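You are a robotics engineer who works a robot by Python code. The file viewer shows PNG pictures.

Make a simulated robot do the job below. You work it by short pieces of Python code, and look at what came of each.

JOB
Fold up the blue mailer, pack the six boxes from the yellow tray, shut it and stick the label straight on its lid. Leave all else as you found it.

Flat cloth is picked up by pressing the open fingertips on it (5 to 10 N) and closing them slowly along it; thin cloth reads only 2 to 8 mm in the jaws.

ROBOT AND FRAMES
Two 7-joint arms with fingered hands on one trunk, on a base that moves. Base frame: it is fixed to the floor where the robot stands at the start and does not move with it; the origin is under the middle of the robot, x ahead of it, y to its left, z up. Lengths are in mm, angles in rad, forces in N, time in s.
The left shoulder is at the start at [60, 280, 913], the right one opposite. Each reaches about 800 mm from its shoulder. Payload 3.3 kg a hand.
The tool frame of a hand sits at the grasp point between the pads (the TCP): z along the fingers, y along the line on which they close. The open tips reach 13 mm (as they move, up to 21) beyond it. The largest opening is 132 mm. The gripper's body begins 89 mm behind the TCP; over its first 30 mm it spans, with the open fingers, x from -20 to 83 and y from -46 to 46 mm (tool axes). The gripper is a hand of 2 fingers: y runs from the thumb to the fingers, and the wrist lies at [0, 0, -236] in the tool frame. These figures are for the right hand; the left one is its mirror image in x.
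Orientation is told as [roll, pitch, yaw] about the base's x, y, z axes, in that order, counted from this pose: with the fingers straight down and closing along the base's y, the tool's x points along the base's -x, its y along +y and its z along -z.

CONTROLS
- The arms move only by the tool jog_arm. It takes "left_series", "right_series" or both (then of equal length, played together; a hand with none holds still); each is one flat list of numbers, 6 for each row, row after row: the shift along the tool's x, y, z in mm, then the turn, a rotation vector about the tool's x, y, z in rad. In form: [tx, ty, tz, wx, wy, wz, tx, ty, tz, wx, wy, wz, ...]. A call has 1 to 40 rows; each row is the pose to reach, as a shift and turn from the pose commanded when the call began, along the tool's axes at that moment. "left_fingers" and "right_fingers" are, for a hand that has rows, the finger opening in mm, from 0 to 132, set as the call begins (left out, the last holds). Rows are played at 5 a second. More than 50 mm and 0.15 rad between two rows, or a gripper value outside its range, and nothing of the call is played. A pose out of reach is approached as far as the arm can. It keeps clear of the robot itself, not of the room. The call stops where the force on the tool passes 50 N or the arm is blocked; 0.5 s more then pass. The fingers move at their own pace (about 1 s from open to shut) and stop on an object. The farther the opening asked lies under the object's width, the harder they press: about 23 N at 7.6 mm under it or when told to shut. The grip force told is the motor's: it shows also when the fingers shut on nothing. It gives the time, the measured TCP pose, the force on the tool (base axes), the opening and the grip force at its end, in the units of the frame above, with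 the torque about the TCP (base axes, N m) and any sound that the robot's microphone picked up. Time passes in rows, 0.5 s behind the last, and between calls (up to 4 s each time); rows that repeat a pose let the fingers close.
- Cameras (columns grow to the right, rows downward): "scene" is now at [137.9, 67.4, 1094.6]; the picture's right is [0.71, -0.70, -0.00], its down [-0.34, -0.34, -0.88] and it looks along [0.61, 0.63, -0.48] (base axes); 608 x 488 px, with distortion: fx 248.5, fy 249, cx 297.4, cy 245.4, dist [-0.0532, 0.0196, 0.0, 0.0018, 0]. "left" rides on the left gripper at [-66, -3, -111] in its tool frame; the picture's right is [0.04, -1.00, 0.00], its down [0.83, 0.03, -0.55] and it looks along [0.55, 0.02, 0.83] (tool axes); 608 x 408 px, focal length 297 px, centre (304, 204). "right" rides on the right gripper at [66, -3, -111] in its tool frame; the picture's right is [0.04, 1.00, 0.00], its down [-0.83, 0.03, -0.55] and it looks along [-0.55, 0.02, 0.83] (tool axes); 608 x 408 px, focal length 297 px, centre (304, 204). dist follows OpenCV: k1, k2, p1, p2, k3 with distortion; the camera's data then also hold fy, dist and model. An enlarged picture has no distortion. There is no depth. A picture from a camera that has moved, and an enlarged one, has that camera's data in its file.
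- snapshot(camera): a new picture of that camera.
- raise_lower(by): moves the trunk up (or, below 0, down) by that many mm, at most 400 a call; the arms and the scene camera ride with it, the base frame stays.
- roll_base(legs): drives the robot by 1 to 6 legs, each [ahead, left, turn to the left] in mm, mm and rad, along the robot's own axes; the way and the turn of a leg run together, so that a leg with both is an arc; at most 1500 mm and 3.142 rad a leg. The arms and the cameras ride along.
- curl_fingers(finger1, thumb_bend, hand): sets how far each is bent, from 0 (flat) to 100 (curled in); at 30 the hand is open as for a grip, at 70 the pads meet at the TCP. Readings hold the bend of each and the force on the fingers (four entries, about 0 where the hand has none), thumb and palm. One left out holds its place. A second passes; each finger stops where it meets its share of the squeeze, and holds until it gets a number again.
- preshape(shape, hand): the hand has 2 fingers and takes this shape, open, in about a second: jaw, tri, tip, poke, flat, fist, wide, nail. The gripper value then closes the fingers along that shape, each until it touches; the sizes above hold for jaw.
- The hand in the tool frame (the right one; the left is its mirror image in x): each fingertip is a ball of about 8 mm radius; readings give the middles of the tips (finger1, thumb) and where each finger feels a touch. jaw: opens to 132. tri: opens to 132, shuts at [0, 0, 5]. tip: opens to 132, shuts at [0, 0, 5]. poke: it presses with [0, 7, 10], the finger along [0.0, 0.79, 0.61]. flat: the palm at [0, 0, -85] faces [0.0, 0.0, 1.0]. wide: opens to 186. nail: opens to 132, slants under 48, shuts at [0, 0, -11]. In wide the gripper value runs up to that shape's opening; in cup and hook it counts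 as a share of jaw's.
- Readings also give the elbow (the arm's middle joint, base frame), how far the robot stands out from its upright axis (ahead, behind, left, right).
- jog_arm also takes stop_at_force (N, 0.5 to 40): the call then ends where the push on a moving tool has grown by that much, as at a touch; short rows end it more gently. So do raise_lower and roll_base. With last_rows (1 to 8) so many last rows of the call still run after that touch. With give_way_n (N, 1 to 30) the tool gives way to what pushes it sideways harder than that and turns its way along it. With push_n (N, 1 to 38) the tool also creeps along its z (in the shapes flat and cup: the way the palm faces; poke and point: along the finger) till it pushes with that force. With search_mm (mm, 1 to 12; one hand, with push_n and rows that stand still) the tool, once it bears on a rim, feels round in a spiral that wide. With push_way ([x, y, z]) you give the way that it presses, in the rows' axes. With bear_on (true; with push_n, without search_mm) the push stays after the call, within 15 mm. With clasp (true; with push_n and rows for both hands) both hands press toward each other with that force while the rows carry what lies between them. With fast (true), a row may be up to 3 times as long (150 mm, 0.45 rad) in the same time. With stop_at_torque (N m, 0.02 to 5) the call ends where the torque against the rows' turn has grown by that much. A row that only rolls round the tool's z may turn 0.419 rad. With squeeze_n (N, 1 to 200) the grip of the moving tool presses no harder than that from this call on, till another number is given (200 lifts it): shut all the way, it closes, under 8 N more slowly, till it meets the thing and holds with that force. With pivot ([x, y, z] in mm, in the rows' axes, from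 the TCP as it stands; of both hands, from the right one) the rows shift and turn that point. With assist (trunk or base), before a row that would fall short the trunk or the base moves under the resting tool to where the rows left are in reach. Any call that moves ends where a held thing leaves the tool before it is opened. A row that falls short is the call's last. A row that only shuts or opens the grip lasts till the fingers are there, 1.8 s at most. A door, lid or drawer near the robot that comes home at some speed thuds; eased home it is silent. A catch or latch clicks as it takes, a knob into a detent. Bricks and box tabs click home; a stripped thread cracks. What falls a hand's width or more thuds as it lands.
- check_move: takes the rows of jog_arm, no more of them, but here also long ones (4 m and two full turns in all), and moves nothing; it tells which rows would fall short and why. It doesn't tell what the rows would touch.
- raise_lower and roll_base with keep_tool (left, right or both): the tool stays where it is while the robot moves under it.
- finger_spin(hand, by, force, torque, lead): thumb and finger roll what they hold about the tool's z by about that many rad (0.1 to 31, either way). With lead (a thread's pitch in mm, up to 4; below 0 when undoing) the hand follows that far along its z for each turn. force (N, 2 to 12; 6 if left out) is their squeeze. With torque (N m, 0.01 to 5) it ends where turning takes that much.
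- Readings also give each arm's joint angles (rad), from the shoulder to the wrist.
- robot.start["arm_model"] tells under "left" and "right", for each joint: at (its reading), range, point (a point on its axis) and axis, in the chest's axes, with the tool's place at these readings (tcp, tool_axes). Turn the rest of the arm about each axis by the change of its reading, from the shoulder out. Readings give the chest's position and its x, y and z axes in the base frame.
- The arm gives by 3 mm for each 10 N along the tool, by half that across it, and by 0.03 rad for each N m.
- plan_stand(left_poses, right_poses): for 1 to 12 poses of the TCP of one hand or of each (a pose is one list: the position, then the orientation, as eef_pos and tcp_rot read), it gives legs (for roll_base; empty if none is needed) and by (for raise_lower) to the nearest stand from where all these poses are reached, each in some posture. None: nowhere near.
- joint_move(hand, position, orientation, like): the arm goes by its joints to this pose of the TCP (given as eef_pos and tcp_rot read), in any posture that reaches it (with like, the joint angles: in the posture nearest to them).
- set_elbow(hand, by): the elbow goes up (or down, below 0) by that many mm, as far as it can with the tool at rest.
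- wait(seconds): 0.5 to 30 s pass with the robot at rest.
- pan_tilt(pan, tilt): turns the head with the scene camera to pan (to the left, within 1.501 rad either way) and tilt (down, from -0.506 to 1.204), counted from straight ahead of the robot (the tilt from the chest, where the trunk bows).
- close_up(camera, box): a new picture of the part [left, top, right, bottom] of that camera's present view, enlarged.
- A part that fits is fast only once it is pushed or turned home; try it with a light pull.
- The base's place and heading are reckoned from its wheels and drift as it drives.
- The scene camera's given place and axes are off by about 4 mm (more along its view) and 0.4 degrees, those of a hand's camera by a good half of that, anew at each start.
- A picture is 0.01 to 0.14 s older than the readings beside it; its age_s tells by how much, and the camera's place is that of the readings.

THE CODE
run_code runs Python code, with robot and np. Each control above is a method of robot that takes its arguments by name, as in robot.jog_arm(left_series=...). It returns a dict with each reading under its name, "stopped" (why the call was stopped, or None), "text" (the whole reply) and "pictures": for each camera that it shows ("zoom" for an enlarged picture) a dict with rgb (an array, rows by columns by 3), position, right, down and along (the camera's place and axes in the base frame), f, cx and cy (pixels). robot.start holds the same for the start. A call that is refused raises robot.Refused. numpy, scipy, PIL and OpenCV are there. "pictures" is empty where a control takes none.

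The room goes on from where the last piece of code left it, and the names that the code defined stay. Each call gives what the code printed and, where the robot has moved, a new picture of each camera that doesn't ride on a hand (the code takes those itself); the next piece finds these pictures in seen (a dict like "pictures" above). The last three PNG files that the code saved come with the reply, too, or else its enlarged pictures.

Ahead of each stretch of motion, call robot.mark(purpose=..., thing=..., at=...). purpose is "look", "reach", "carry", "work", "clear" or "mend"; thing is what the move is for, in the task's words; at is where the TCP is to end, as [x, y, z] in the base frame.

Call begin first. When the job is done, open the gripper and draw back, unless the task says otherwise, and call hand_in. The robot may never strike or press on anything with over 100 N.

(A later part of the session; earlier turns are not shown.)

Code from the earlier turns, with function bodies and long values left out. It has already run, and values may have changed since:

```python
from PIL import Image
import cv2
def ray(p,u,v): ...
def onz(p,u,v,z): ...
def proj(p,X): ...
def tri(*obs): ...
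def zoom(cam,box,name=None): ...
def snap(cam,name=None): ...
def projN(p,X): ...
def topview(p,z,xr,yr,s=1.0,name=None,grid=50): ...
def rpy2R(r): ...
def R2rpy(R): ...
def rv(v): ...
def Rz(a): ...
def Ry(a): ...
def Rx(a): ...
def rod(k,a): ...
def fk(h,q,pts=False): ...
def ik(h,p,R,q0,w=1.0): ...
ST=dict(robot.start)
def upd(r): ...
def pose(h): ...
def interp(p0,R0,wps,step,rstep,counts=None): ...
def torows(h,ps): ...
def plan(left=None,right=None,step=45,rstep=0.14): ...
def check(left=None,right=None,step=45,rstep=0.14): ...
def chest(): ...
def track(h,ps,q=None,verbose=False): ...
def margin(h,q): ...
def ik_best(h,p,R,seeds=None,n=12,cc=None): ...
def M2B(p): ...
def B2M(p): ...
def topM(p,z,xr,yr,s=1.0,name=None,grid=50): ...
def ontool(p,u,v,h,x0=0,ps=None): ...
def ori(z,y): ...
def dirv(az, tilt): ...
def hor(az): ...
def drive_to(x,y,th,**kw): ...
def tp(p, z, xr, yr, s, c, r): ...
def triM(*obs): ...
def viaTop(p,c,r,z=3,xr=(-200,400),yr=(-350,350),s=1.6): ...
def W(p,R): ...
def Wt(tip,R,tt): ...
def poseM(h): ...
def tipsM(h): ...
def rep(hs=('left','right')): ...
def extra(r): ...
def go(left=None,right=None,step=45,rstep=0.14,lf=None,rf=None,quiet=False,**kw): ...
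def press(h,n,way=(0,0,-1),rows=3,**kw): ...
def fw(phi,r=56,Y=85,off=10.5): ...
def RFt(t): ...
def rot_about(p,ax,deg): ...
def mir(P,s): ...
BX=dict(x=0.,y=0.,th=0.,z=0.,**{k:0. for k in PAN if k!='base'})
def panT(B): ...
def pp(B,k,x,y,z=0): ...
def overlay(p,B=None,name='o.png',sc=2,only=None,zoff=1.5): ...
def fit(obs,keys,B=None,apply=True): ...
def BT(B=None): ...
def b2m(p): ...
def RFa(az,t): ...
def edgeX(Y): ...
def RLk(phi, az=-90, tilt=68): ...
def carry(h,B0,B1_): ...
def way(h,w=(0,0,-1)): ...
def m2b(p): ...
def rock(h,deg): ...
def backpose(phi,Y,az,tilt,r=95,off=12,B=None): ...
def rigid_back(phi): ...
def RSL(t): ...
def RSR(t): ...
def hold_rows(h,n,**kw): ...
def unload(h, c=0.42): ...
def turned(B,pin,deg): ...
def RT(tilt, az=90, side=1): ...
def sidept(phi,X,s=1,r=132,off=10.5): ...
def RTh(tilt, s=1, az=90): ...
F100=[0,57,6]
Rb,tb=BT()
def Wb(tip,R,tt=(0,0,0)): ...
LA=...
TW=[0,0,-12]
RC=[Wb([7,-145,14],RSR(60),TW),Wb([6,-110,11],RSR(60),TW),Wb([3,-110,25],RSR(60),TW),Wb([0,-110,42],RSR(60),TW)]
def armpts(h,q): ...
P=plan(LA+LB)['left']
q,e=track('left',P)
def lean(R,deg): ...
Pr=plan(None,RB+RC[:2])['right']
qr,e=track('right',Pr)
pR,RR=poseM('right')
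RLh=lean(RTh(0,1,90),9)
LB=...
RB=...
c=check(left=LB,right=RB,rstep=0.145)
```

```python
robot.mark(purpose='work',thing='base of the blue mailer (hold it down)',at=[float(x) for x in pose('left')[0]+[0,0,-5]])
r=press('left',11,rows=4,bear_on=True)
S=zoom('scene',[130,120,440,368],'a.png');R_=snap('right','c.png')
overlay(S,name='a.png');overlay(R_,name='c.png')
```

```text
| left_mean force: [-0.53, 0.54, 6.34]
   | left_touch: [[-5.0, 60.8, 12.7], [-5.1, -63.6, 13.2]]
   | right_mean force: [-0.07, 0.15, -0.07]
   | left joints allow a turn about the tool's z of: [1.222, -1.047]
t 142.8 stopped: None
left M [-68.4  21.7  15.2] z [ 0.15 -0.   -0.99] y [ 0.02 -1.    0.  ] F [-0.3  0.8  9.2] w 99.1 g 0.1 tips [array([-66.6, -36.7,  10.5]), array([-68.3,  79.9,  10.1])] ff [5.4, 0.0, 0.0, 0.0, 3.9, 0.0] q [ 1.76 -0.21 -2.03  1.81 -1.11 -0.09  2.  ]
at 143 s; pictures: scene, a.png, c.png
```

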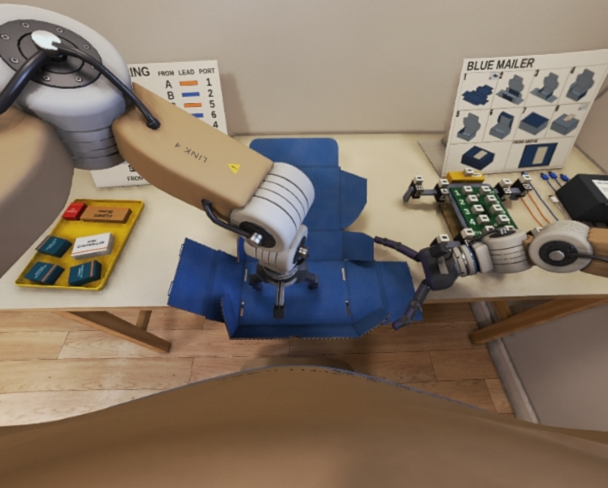

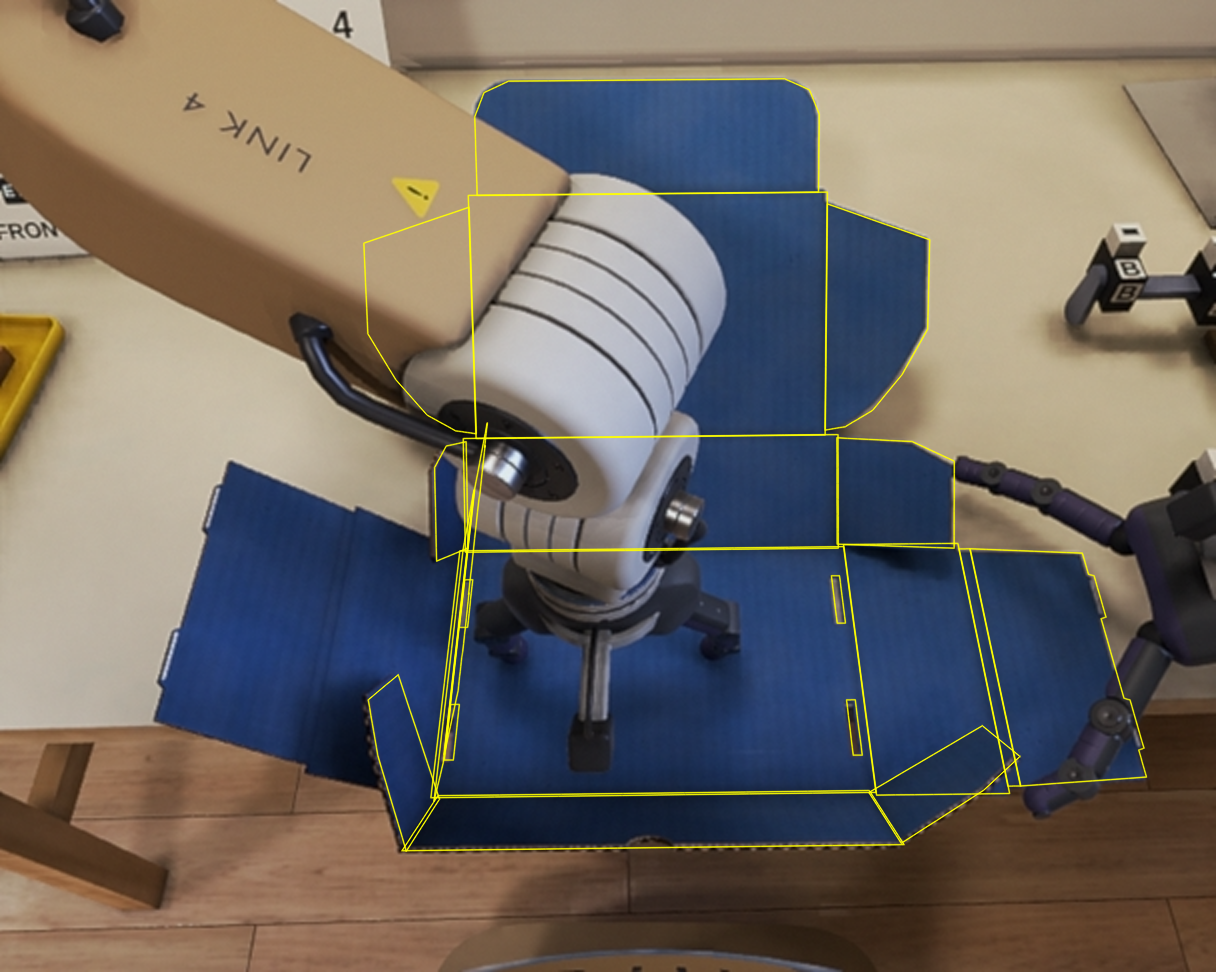

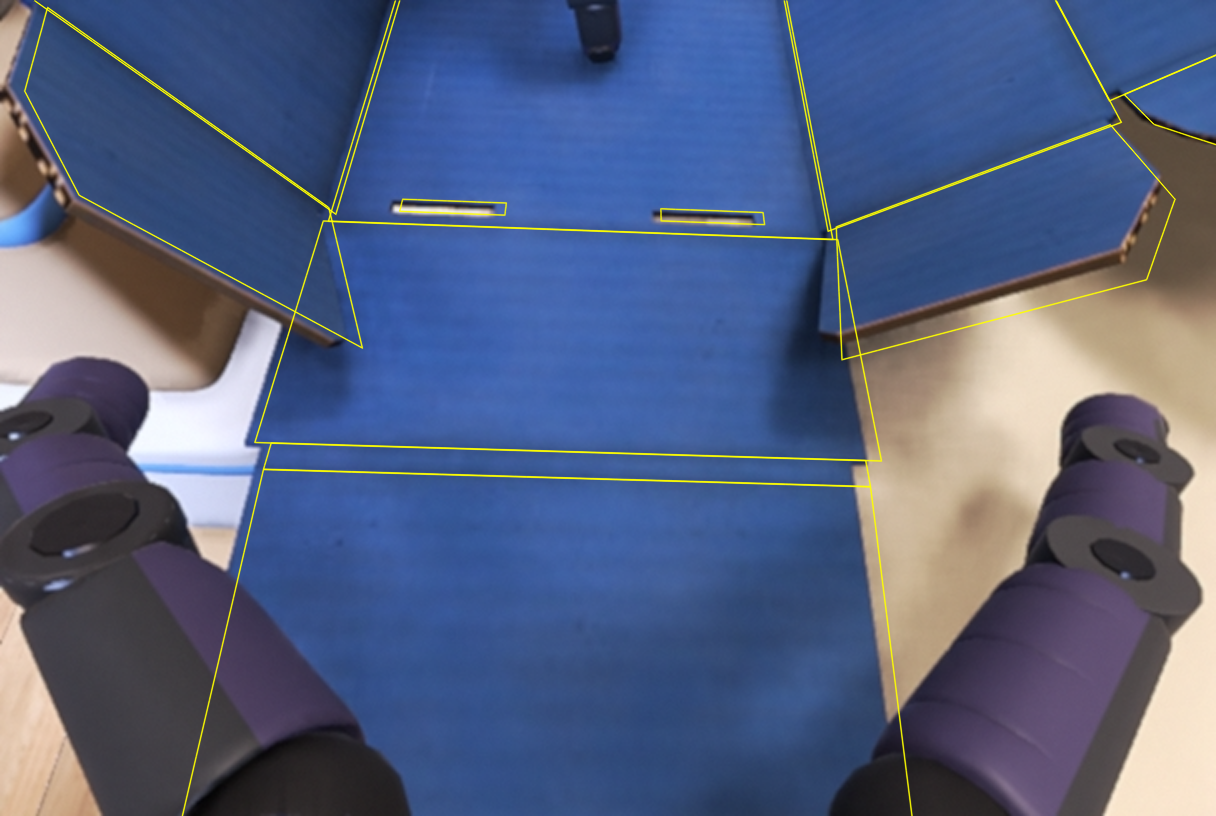

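```python
def tipcirc(p,h,name,sc=2):
    im=cv2.resize(np.ascontiguousarray(p['rgb']),None,fx=sc,fy=sc,interpolation=cv2.INTER_CUBIC)
    for t in tipsM(h):
        X=M2B(t);d=np.linalg.norm(X-p['position']);uv=(proj(p,X)+.5)*sc-.5
        cv2.circle(im,tuple(uv.round().astype(int).tolist()),int(8*p['f']/((X-p['position'])@p['along'])*sc),(255,255,0),1,cv2.LINE_AA);print(uv.round(0))
    Image.fromarray(im).save(name)
tipcirc(R_,'right','a.png')
fit([(S,'inL',(70,270.3,1.5),(115,230.5)),(S,'inL',(-70,270.3,1.5),(78,360)),(S,'outL',(78,193.4,1.5),(178,253.5)),(S,'outL',(-78,193.4,1.5),(153,386.5))],['outL','topL'])
B2=fit([(R_,'outR',(-78,-193.4,1.5),(122.5,222)),(R_,'outR',(78,-193.4,1.5),(433,231.5)),(R_,'base',(-56,-111,1.5),(197,100.5)),(R_,'base',(56,-111,1.5),(377,107))],['x','y','th'],apply=False)
```

```text
[1113.  436.]
[ 90. 409.]
{'outL': 44.2, 'topL': 5.5} res mm [0.1 1.1 0.8 0.3 0.5 0.1 0.2 0.7]
{'x': -71.3, 'y': 0.5, 'th': 0.8} res mm [-0.8 -0.1  1.1  0.1 -0.3 -0.5  0.1 -0.1]
at 143 s; pictures: a.png
```

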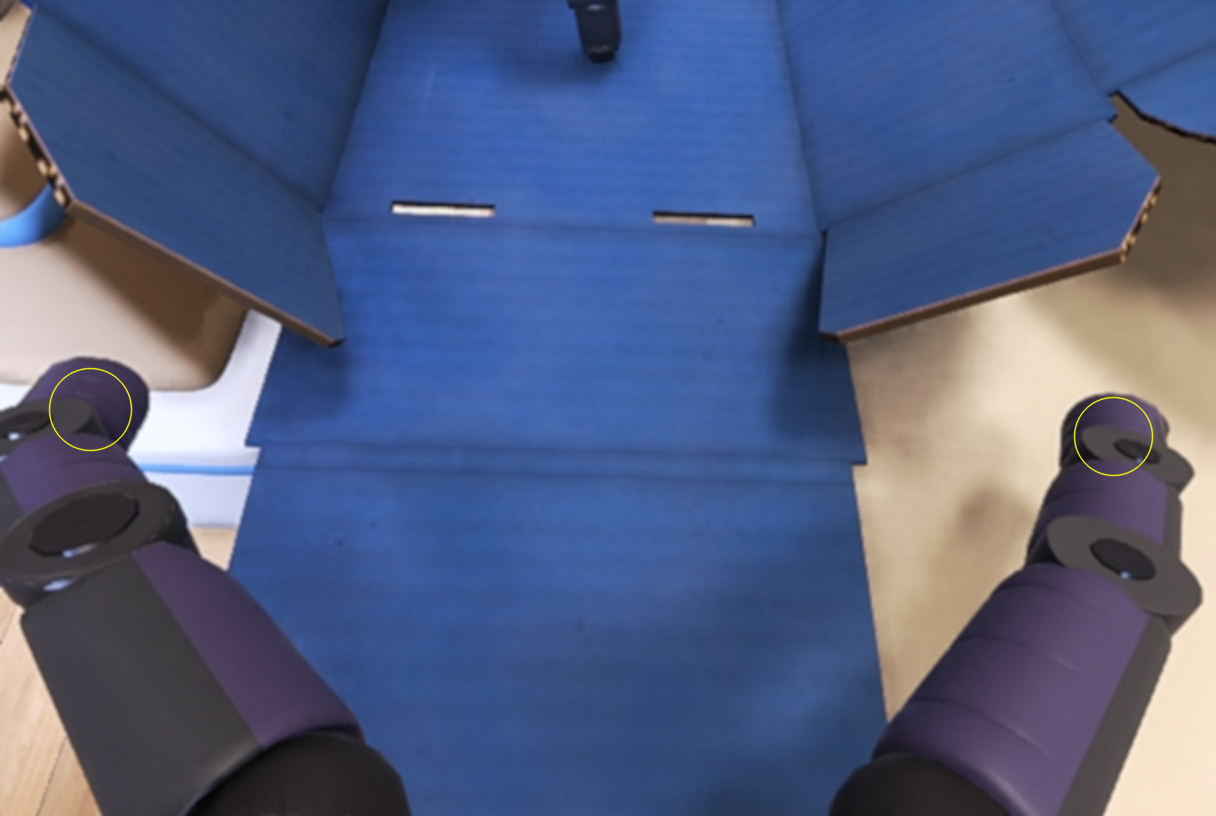

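```python
BX.update(x=-71.0,y=0.7,th=0.85);Rb,tb=BT()
TW=[0,0,-14]
RC=[Wb([8,-172,21],RSR(60),TW),Wb([7,-146,14],RSR(60),TW),Wb([6,-126,12],RSR(60),TW),Wb([6,-110,11.5],RSR(60),TW),Wb([5,-109,17],RSR(60),TW),Wb([3.5,-109,24],RSR(60),TW),Wb([1.5,-109,33],RSR(60),TW),Wb([0,-109,42],RSR(60),TW)]
robot.mark(purpose='work',thing='front and back walls of the blue mailer',at=[float(x) for x in RC[-1][0]])
r=go(right=RC,step=30);rep(('left',))
print([m2b(t).round(1) for t in tipsM('right')])
S=zoom('scene',[130,120,440,368],'a.png');R_=snap('right','c.png');L=snap('left','b.png')
```

```text
| left_touch: [[-4.7, 61.3, 13.8], [-5.2, -64.4, 13.2]]
   | right_touch: [[2.7, 89.1, -22.1], [2.8, -91.3, -22.5]]
   | right joints allow a turn about the tool's z of: [0.698, -5.585]
t 145.1 stopped: None
right M [-68.5 -96.2  35.6] z [-0.01  0.87 -0.5 ] y [ 1.    0.01 -0.  ] F [-0.2 -1.8 -2.3] w 185.1 g 0.1 tips [array([  32.9, -106.6,   42.6]), array([-169. , -110.3,   42.9])] ff [1.7, 0.0, 0.0, 0.1, 1.6, 0.1] q [ 1.16  0.94 -1.82  1.94 -0.28  0.26  2.4 ]
t 145.1 stopped: None
left M [-67.8  23.1  16.9] z [ 0.15 -0.   -0.99] y [ 0.02 -1.    0.01] F [0.8 2.4 8.5] w 99.8 g 0.1 tips [array([-65.8, -34.3,  11.1]), array([-67.8,  81.3,  11.7])] ff [6.6, 0.0, 0.0, 0.0, 1.2, 0.0] q [ 1.76 -0.2  -2.03  1.81 -1.11 -0.1   2.01]
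[array([ 102.3, -108.8,   42.6]), array([ -99.6, -109.5,   42.9])]
at 145 s; pictures: scene, a.png, c.png, b.png
```

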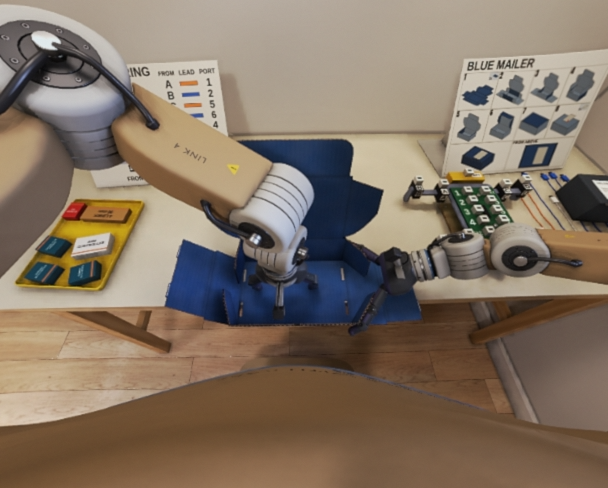

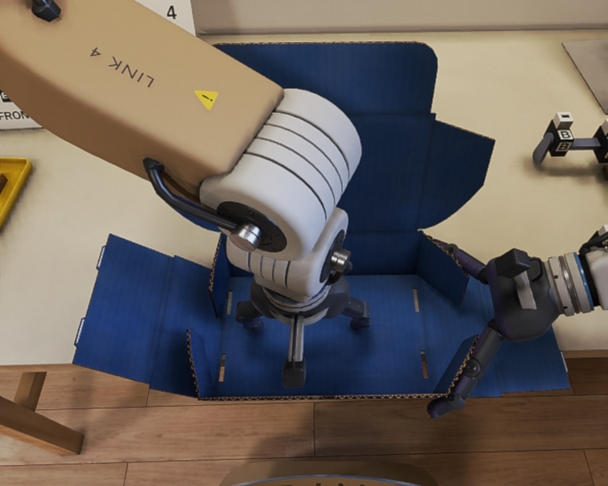

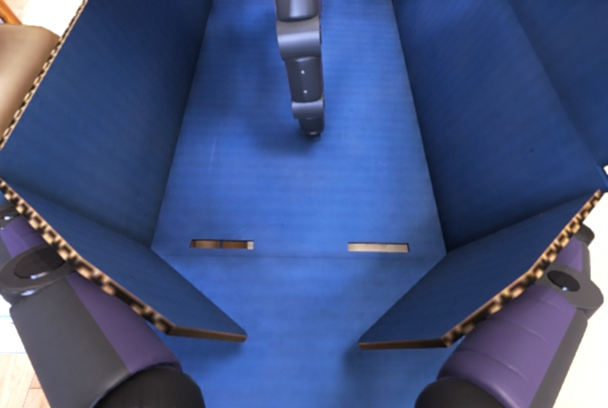

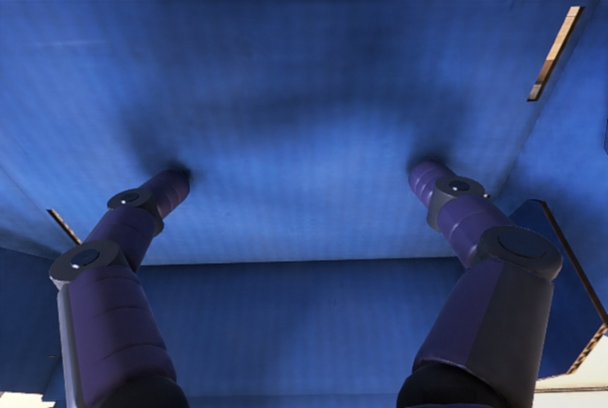

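```python
robot.mark(purpose='work',thing='front and back walls of the blue mailer',at=[float(x) for x in pose('right')[0]])
r=upd(robot.jog_arm(right_series=[0,-0.5,-2,0,0,0, 0,-1,-4,0,0,0, 0,-1,-6,0,0,0],right_fingers=165,squeeze_n=4.5));extra(r);rep()
print([m2b(t).round(1) for t in tipsM('right')],ST['right_fingertips'])
S=zoom('scene',[130,120,440,368],'a.png');R_=snap('right','c.png');L=snap('left','b.png')
```

```text
| left_touch: [[-4.4, 63.2, 12.8], [-4.1, -64.6, 13.1]]
   | right_touch: [[1.6, 83.7, -17.0], [3.1, -87.0, -18.6]]
   | right joints allow a turn about the tool's z of: [0.524, -5.585]
t 146.4 stopped: None
left M [-67.9  22.6  16.7] z [ 0.15  0.   -0.99] y [ 0.02 -1.   -0.  ] F [-0.   2.3 10.5] w 100.6 g 0.0 tips [array([-65.8, -36.3,  11.9]), array([-68. ,  80.8,  12. ])] ff [6.5, 0.0, 0.1, 0.1, 3.7, 0.0] q [ 1.76 -0.21 -2.03  1.81 -1.12 -0.1   2.01]
right M [ -69.3 -100.    38.3] z [-0.01  0.87 -0.5 ] y [ 1.    0.01 -0.  ] F [ 0.5 -0.9  0.7] w 179.1 g 4.7 tips [array([  25.3, -105.2,   41.7]), array([-166.4, -110.5,   43.8])] ff [1.5, 0.0, 0.0, 0.1, 1.5, 0.1] q [ 1.16  0.96 -1.82  1.96 -0.29  0.27  2.4 ]
[array([  94.7, -107.3,   41.7]), array([ -97. , -109.8,   43.8])] [[-0.1, 94.5, -7.1], [0.1, -97.2, -10.9]]
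at 146 s; pictures: scene, a.png, c.png, b.png
```

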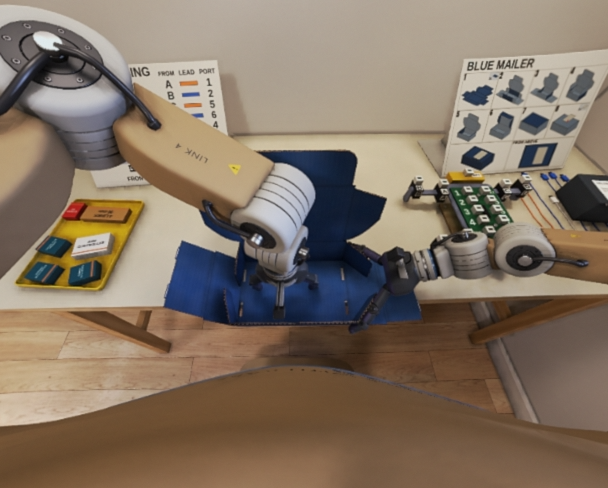

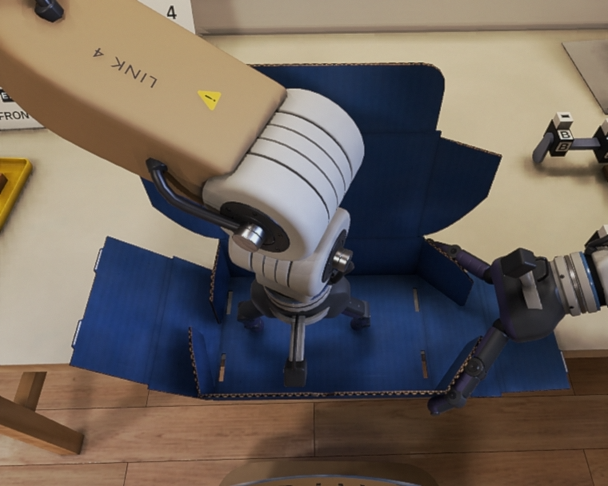

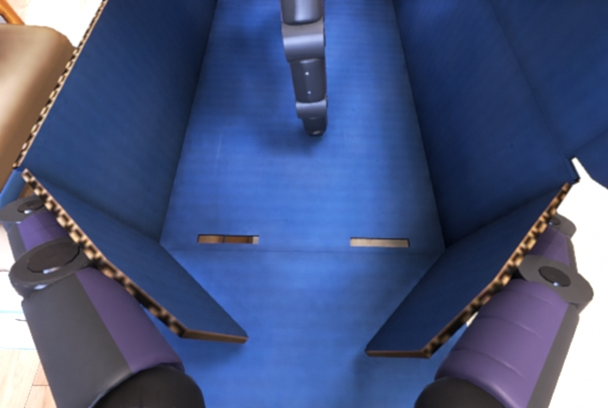

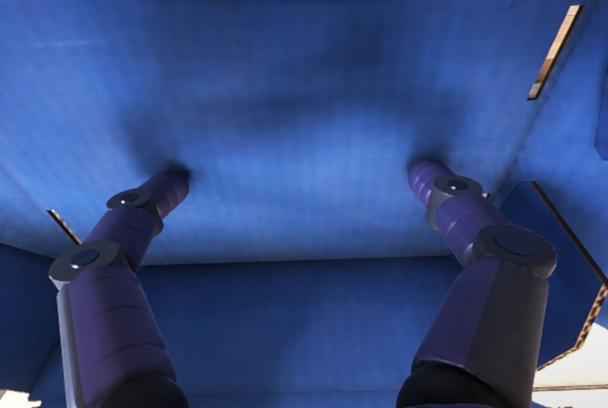

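```python
r=robot.snapshot(camera='right');print(r['text'][:1500]);print(r.keys())
R_=r['pictures']['right'];Image.fromarray(R_['rgb']).save('c.png')
S=zoom('scene',[130,120,440,368],'a.png')
```

```text
taken
dict_keys(['stopped', 'text', 'taken', 'pictures'])
at 146 s; pictures: c.png, a.png
```

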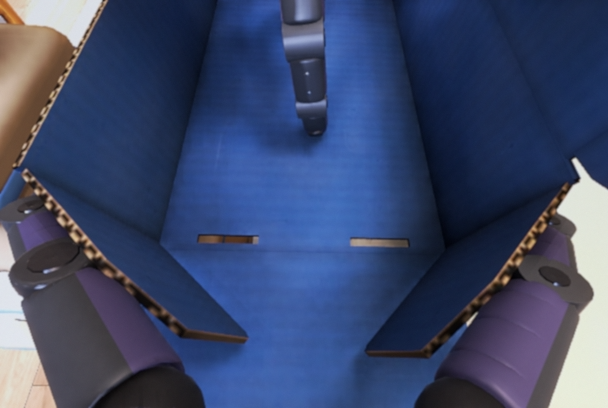

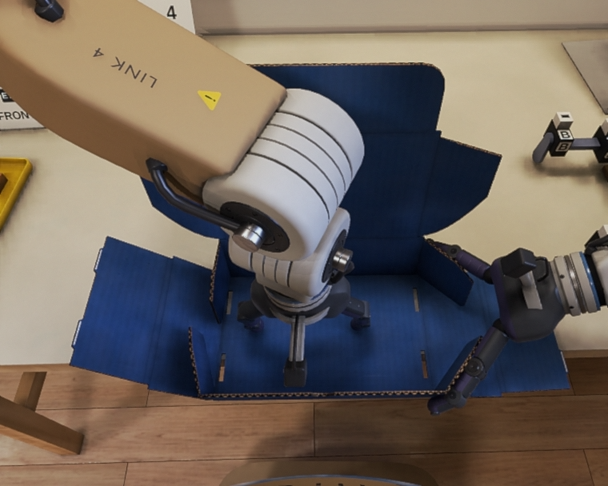

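```python
fit([(R_,'front',(-149,-117.5,0),(18,168)),(R_,'back',(148,-117.5,1.5),(579,181)),(R_,'base',(-56,-111,1.5),(198,234)),(R_,'base',(56,-111,1.5),(409,239))],['front','back','x','y'],apply=False)
r=upd(robot.jog_arm(right_series=[0,0,-1.5,0,0,0, 0,0,-3,0,0,0],right_fingers=165,squeeze_n=7));extra(r);rep()
print([m2b(t).round(1) for t in tipsM('right')],ST['right_fingertips'])
S=zoom('scene',[130,120,440,368],'a.png');R_=snap('right','c.png')
```

```text
{'front': 80.9, 'back': 83.4, 'x': -70.1, 'y': 1.9} res mm [-0.1 -0.9 -0.1  1.2 -0.4 -0.6  0.6  0.1]
   | left_touch: [[-5.0, 62.0, 13.1], [-5.2, -64.3, 12.8]]
   | right_touch: [[2.1, 81.0, -12.4], [2.1, -83.5, -14.3]]
   | right joints allow a turn about the tool's z of: [0.524, -5.585]
t 147.4 stopped: None
left M [-68.   22.7  17.4] z [ 0.15  0.   -0.99] y [ 0.02 -1.    0.  ] F [ 0.2  2.2 10.3] w 100.5 g 0.0 tips [array([-65.6, -35.7,  12.2]), array([-68.1,  80.9,  12.6])] ff [6.9, 0.0, 0.0, 0.0, 2.8, 0.0] q [ 1.76 -0.21 -2.03  1.81 -1.12 -0.1   2.01]
right M [ -69.3 -103.4   40.1] z [-0.01  0.87 -0.5 ] y [ 1.    0.01 -0.  ] F [ 0.2 -1.3 -0.1] w 168.3 g 7.3 tips [array([  20.8, -106.9,   42.2]), array([-161.2, -112. ,   43.9])] ff [2.0, 0.1, 0.1, 0.0, 2.0, 0.1] q [ 1.17  0.96 -1.82  1.96 -0.3   0.27  2.4 ]
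[array([  90.2, -108.9,   42.2]), array([ -91.9, -111.3,   43.9])] [[-0.4, 90.1, -4.9], [-0.5, -92.0, -8.5]]
at 148 s; pictures: scene, a.png, c.png
```

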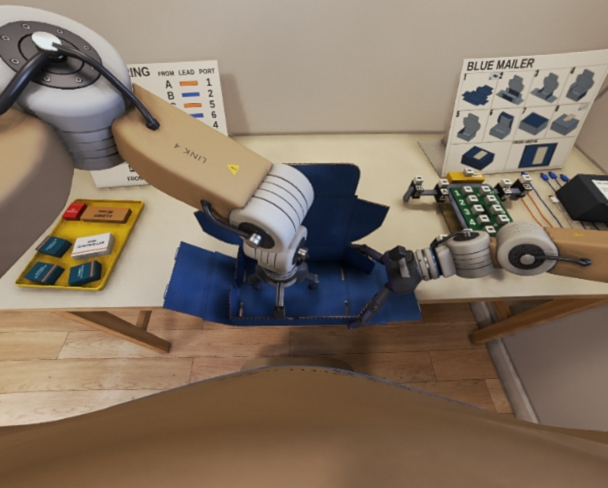

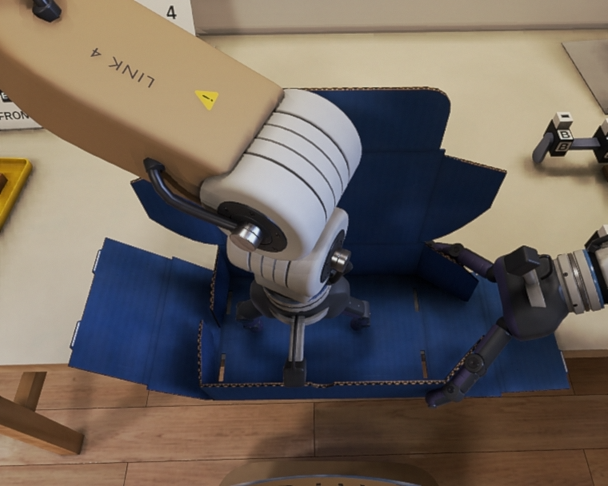

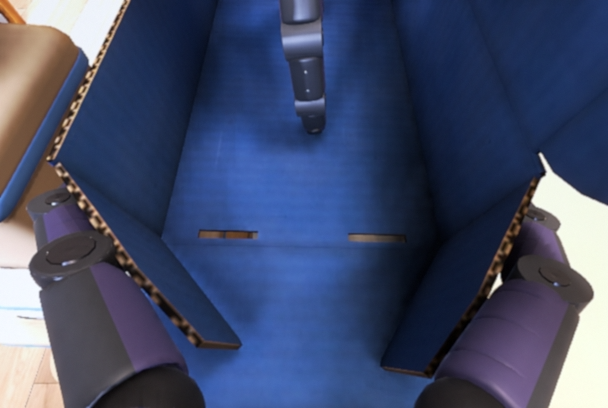

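```python
B3=fit([(R_,'front',(-149,-117.5,0),(51,161)),(R_,'back',(148,-117.5,1.5),(544,173)),(R_,'base',(-56,-111,1.5),(199,230)),(R_,'base',(56,-111,1.5),(405,235))],['front','back','x','y'],apply=False)
BX.update(front=B3['front'],back=B3['back'],outL=40,topL=5,feL=85,beL=85,feR=35,beR=35)
Z=zoom('scene',[150,225,290,340],'b.png');overlay(Z,name='a.png')
L=snap('left');overlay(L,name='c.png')
```

```text
{'front': 86.9, 'back': 88.8, 'x': -71.2, 'y': 2.5} res mm [ 0.  -0.3 -0.1  1.7 -0.3 -1.   0.3 -0.4]
at 148 s; pictures: b.png, a.png, c.png
```

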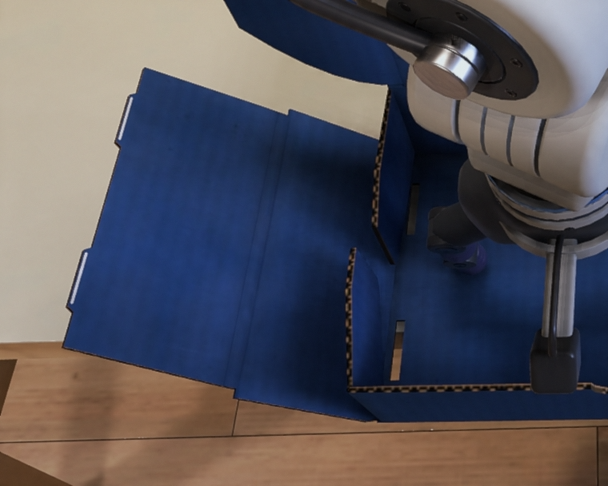

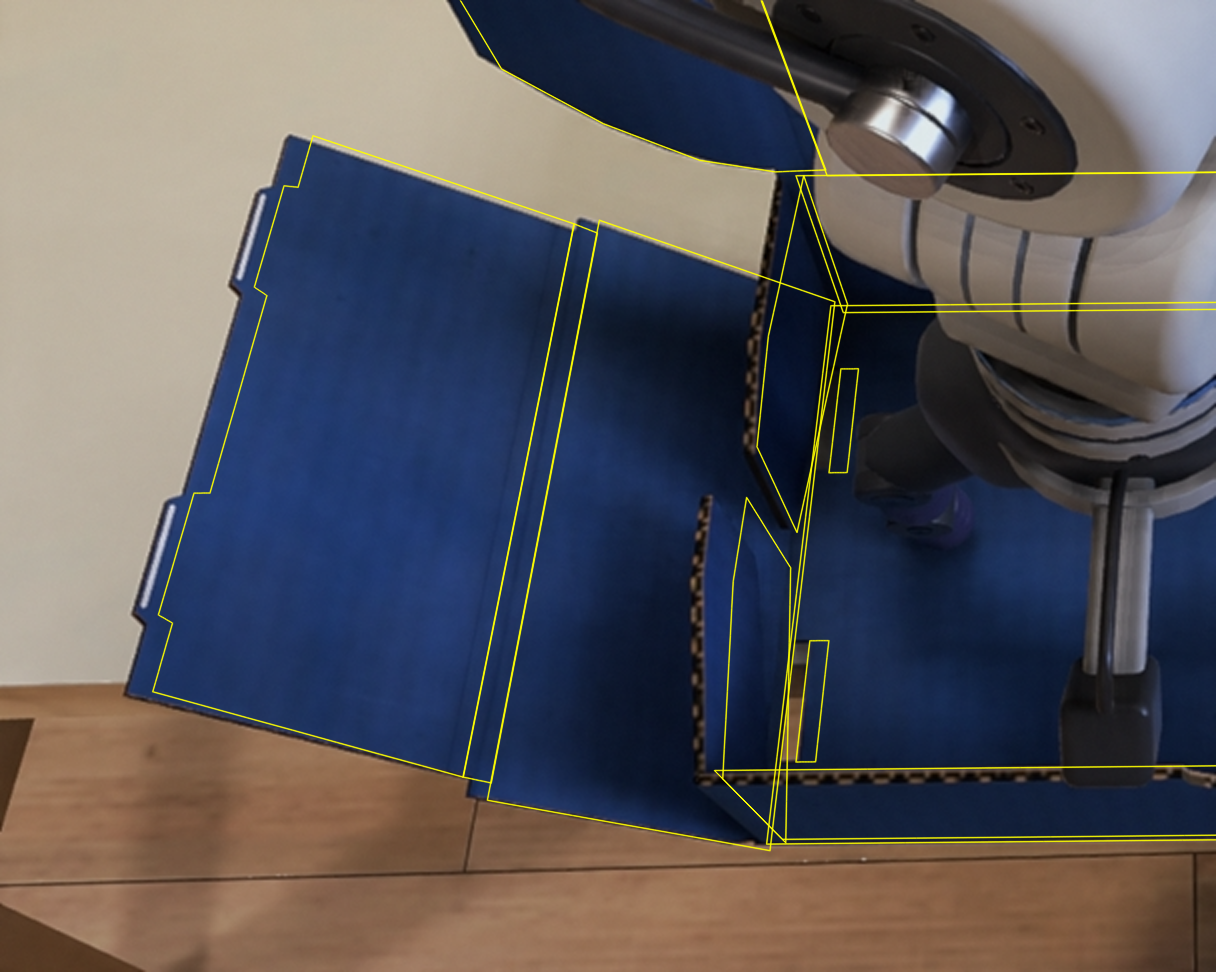

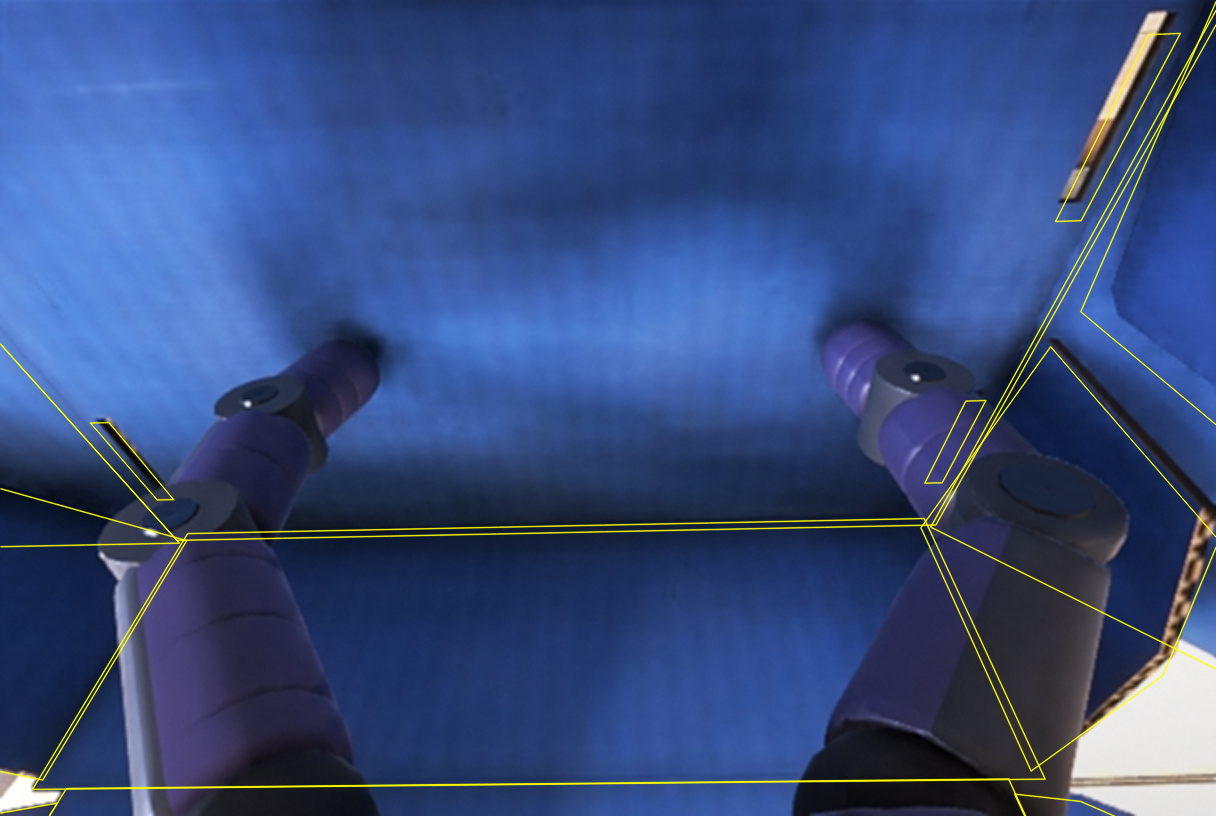

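```python
BX.update(y=2.5);Rb,tb=BT()
unload('left')
pL,RL_=poseM('left')
LD=[W(pL+[-3,0,45],RL_),W(pL+[-6,10,105],RL_)]
robot.mark(purpose='reach',thing='left side flap of the blue mailer',at=[float(x) for x in M2B(b2m([0,262,37]))])
r=go(left=LD,step=45);rep(('right',))
if not r['stopped']:
    r=upd(robot.curl_fingers(finger1=42,thumb_bend=66,hand='left'));extra(r);rep()
print(ST['left_fingertips'],ST['left_bend'],ST['right_fingertips'])
S=zoom('scene',[130,120,440,368],'a.png');R_=snap('right','c.png');L=snap('left','b.png')
```

```text
| right_touch: [[1.1, 78.7, -9.6], [1.8, -81.1, -10.5]]
   | left joints allow a turn about the tool's z of: [3.84, -0.873]
t 149.2 stopped: None
left M [-74.6  32.2 118.7] z [ 0.15  0.01 -0.99] y [ 0.02 -1.   -0.  ] F [-0.1  0.1 -0.2] w 101.2 g 0.0 tips [array([-72.3, -26.2, 113.3]), array([-74.6,  90.4, 114. ])] ff [0.1, 0.0, 0.0, 0.1, 0.0, 0.0] q [ 2.   -0.11 -1.81  1.98 -1.23  0.13  2.1 ]
t 149.2 stopped: None
right M [ -69.2 -103.    40.2] z [-0.01  0.87 -0.5 ] y [ 1.    0.01 -0.  ] F [-0.5 -0.9  1.5] w 160.4 g 0.4 tips [array([  18.1, -105.1,   42.3]), array([-158.9, -108.3,   42.9])] ff [0.9, 0.0, 0.0, 0.1, 1.0, 0.0] q [ 1.17  0.96 -1.82  1.96 -0.3   0.27  2.4 ]
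   | left_mean force: [0.12, 0.12, -0.26]
   | right_mean force: [0.22, 0.15, 0.05]
   | right_touch: [[1.1, 78.9, -10.6], [0.4, -80.9, -10.5]]
t 150.3 stopped: None
left M [-74.7  32.1 118.5] z [ 0.15  0.01 -0.99] y [ 0.02 -1.   -0.  ] F [ 0.3  0.3 -0.1] w 55.2 g 0.0 tips [array([-73.4, -22.7, 113.1]), array([-74.3,  47.7, 113. ])] ff [0.0, 0.1, 0.0, 0.1, 0.1, 0.0] q [ 2.   -0.11 -1.81  1.98 -1.23  0.13  2.1 ]
right M [ -69.3 -102.9   40.1] z [-0.01  0.87 -0.5 ] y [ 1.    0.01 -0.  ] F [-0.8 -0.6 -0.4] w 163.0 g 0.0 tips [array([  18. , -105. ,   42.2]), array([-159. , -108.2,   42.8])] ff [1.0, 0.0, 0.0, 0.0, 0.7, 0.0] q [ 1.17  0.96 -1.82  1.96 -0.3   0.27  2.4 ]
[[-0.7, 54.8, 5.2], [-0.2, -15.6, 5.6]] [42.0, 66.0] [[0.4, 87.3, -3.7], [0.1, -89.7, -5.1]]
at 150 s; pictures: scene, a.png, c.png, b.png
```

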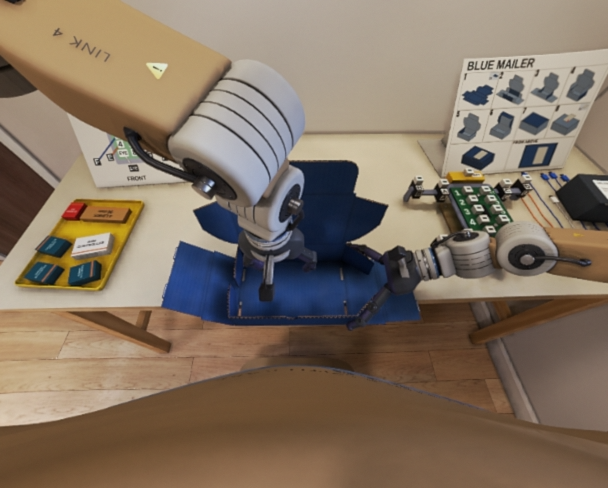

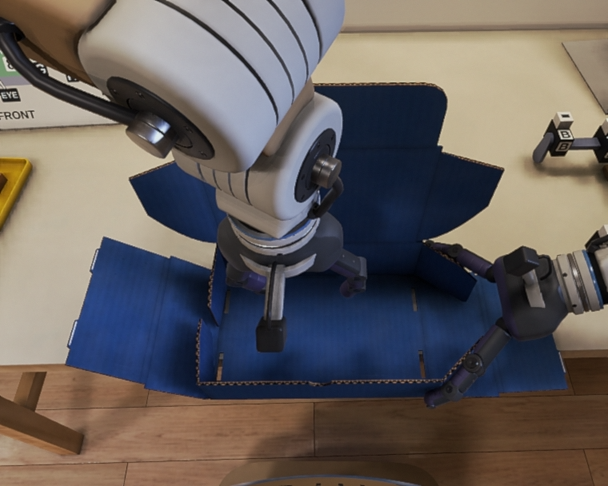

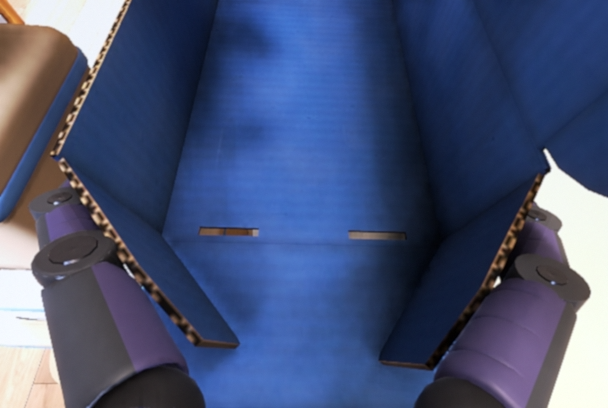

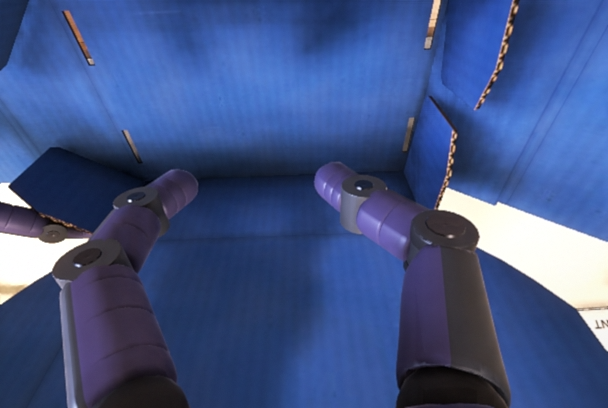

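```python
B3=fit([(R_,'front',(-149,-117.5,0),(54,155)),(R_,'back',(148,-117.5,1.5),(548,169)),(R_,'base',(-56,-111,1.5),(200,227)),(R_,'base',(56,-111,1.5),(405,232))],['front','back','x','y'],apply=False)
BL=fit([(L,'base',(-56,-113.5,1.5),(67.5,11)),(L,'base',(-24,-113.5,1.5),(92,65.5)),(L,'base',(24,-113.5,1.5),(125.5,130)),(L,'base',(56,-113.5,1.5),(141,162.5)),(L,'base',(-24,113.5,1.5),(427,48.5)),(L,'base',(24,113.5,1.5),(411.5,118)),(L,'base',(56,113.5,1.5),(405,150.5))],['x','y','th'],B=B3,apply=False)
overlay(L,BL,name='a.png');tipcirc(L,'left','b.png')
```

```text
{'front': 86.6, 'back': 87.2, 'x': -70.5, 'y': 5.4} res mm [-0.   0.1 -0.1  1.6 -0.2 -1.1  0.2 -0.5]
{'x': -71.6, 'y': 2.8, 'th': 1.4} res mm [-1.2 -0.   0.6  0.3 -0.9 -0.3  0.1  0.6  0.3  0.4  1.  -1.1  0.2  1.3]
[367. 373.]
[678. 363.]
at 150 s; pictures: a.png, b.png
```

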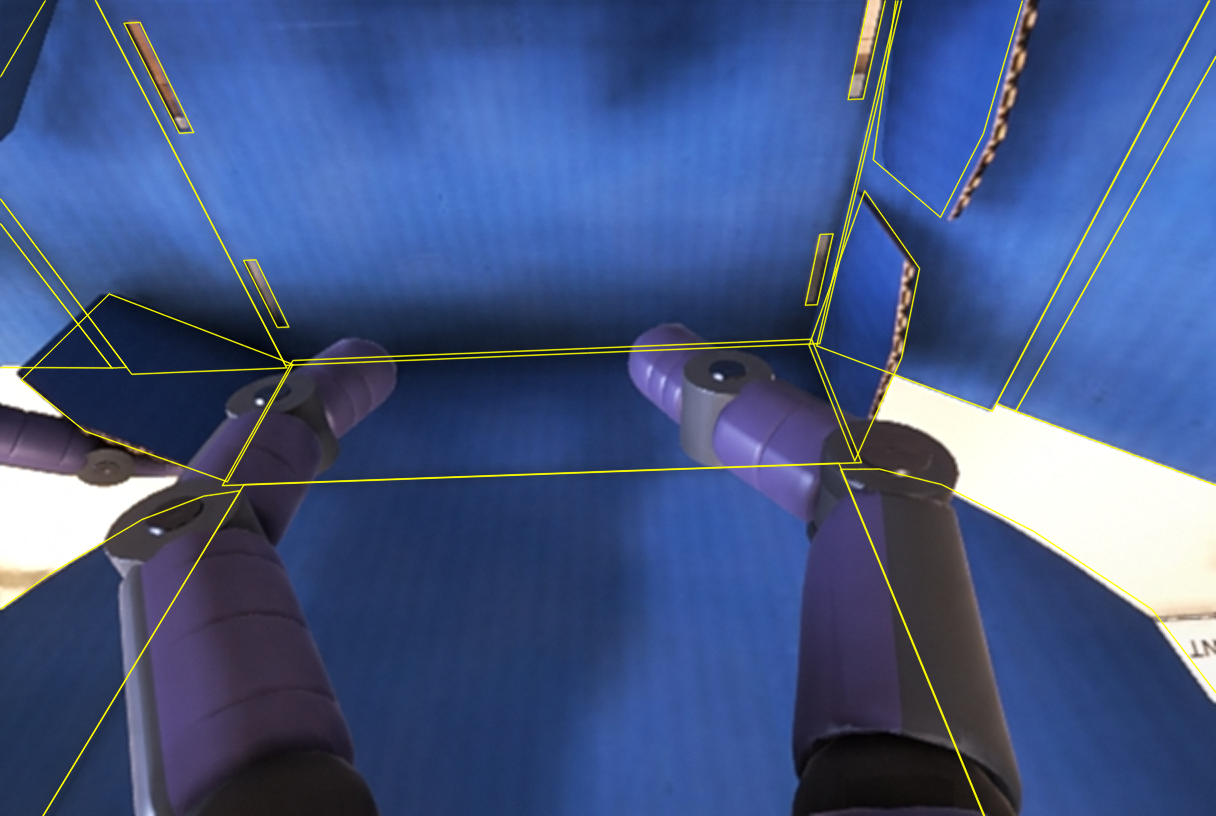

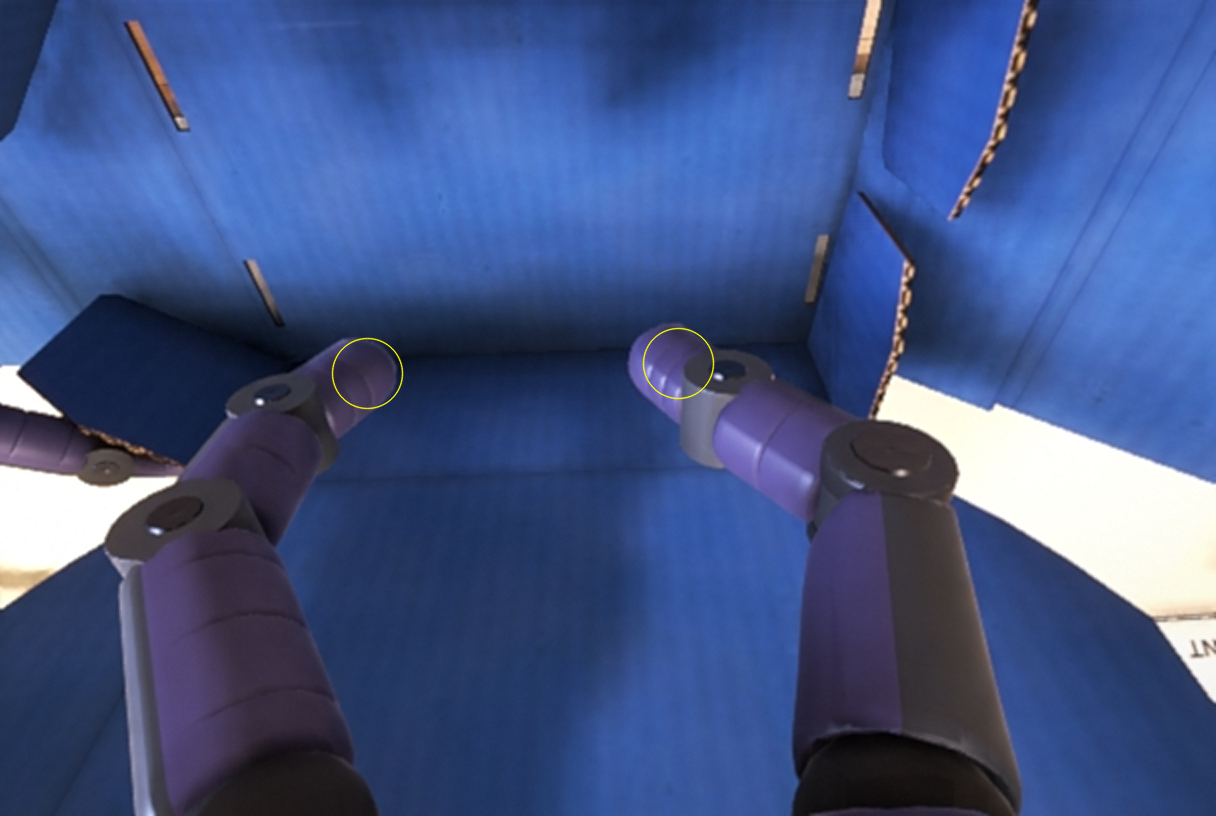

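```python
BX.update(x=-71.0,y=5.2,th=1.3,front=86.6,back=87.2);Rb,tb=BT()
FL=[0,54.8,5.3];TL=[0,-15.6,5.6]
def fing(th,r2,s=1,X=0,off=10):
    a=np.radians(th);a1=np.radians(min(0.75*th,90))
    return np.array([X,s*(121-6.9*np.sin(a1)-r2*np.sin(a)+off*np.cos(a)),74+6.9*np.cos(a1)+r2*np.cos(a)+off*np.sin(a)])
LE=[Wb([-3,100,160],lean(RTh(14),9),FL),Wb([0,232,157],lean(RTh(38),5),FL),Wb([0,268,114],RTh(52),FL),Wb([0,259,85],RTh(55),FL)]
LF=[Wb(sidept(ph,0,1,r),RTh(t),FL) for ph,r,t in [(38,138,55),(47,138,54),(57,138,52),(67,137,50),(77,137,48),(87,136,46)]]+[Wb(fing(10,54),RTh(45),FL),Wb(fing(20,53),RTh(43.5),FL),Wb(fing(30,52),RTh(42),FL)]
LG=[Wb(fing(th,r2),RTh(t),FL) for th,r2,t in [(42,51,39),(55,50,35),(68,49,30.5),(80,48,26),(92,48,22),(105,49,17.3),(119,53.5,11),(131,61,5)]]
c=check(left=LE+LF+LG)
if 'short' not in c['text']:
    robot.mark(purpose='work',thing='left side wall of the blue mailer',at=[float(x) for x in LF[-1][0]])
    r=go(left=LE+LF,step=40);rep(('right',))
    print([m2b(t).round(1) for t in tipsM('left')])
    S=zoom('scene',[130,120,440,368],'a.png');R_=snap('right','c.png');L=snap('left','b.png')
```

```text
check 27 rows: every row is in reach
left fingertips at the last pose, as now bent (base frame): [[469.0, 505.0, 861.0], [450.0, 572.0, 855.0]]
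   | left_touch: [[-0.9, 57.5, 13.8], -]
   | right_touch: [[1.0, 80.2, -9.6], [0.9, -81.2, -9.4]]
   | left joints allow a turn about the tool's z of: [4.189, -1.745]
t 154.6 stopped: None
left M [-72.9 152.2  97.4] z [ 0.02 -0.67 -0.74] y [ 0.02 -0.74  0.67] F [ 0.2  2.2 -0.1] w 54.0 g 0.8 tips [array([-72.2, 108.4, 130.6]), array([-73.3, 159.9,  82.7])] ff [2.4, 0.0, 0.0, 0.0, 0.0, 0.0] q [ 1.64  1.07 -1.92  2.24 -0.63  0.14  1.14]
t 154.6 stopped: None
right M [ -69.2 -102.6   39.3] z [-0.01  0.87 -0.5 ] y [ 1.    0.01 -0.  ] F [ 0.3 -2.3  0.2] w 163.7 g 0.2 tips [array([  18.1, -104.8,   41.4]), array([-158.9, -107.8,   42. ])] ff [1.2, 0.0, 0.0, 0.1, 1.4, 0.0] q [ 1.16  0.96 -1.82  1.95 -0.29  0.28  2.4 ]
[array([  1.1, 103.2, 130.6]), array([  1.2, 154.7,  82.7])]
at 155 s; pictures: scene, a.png, c.png, b.png
```

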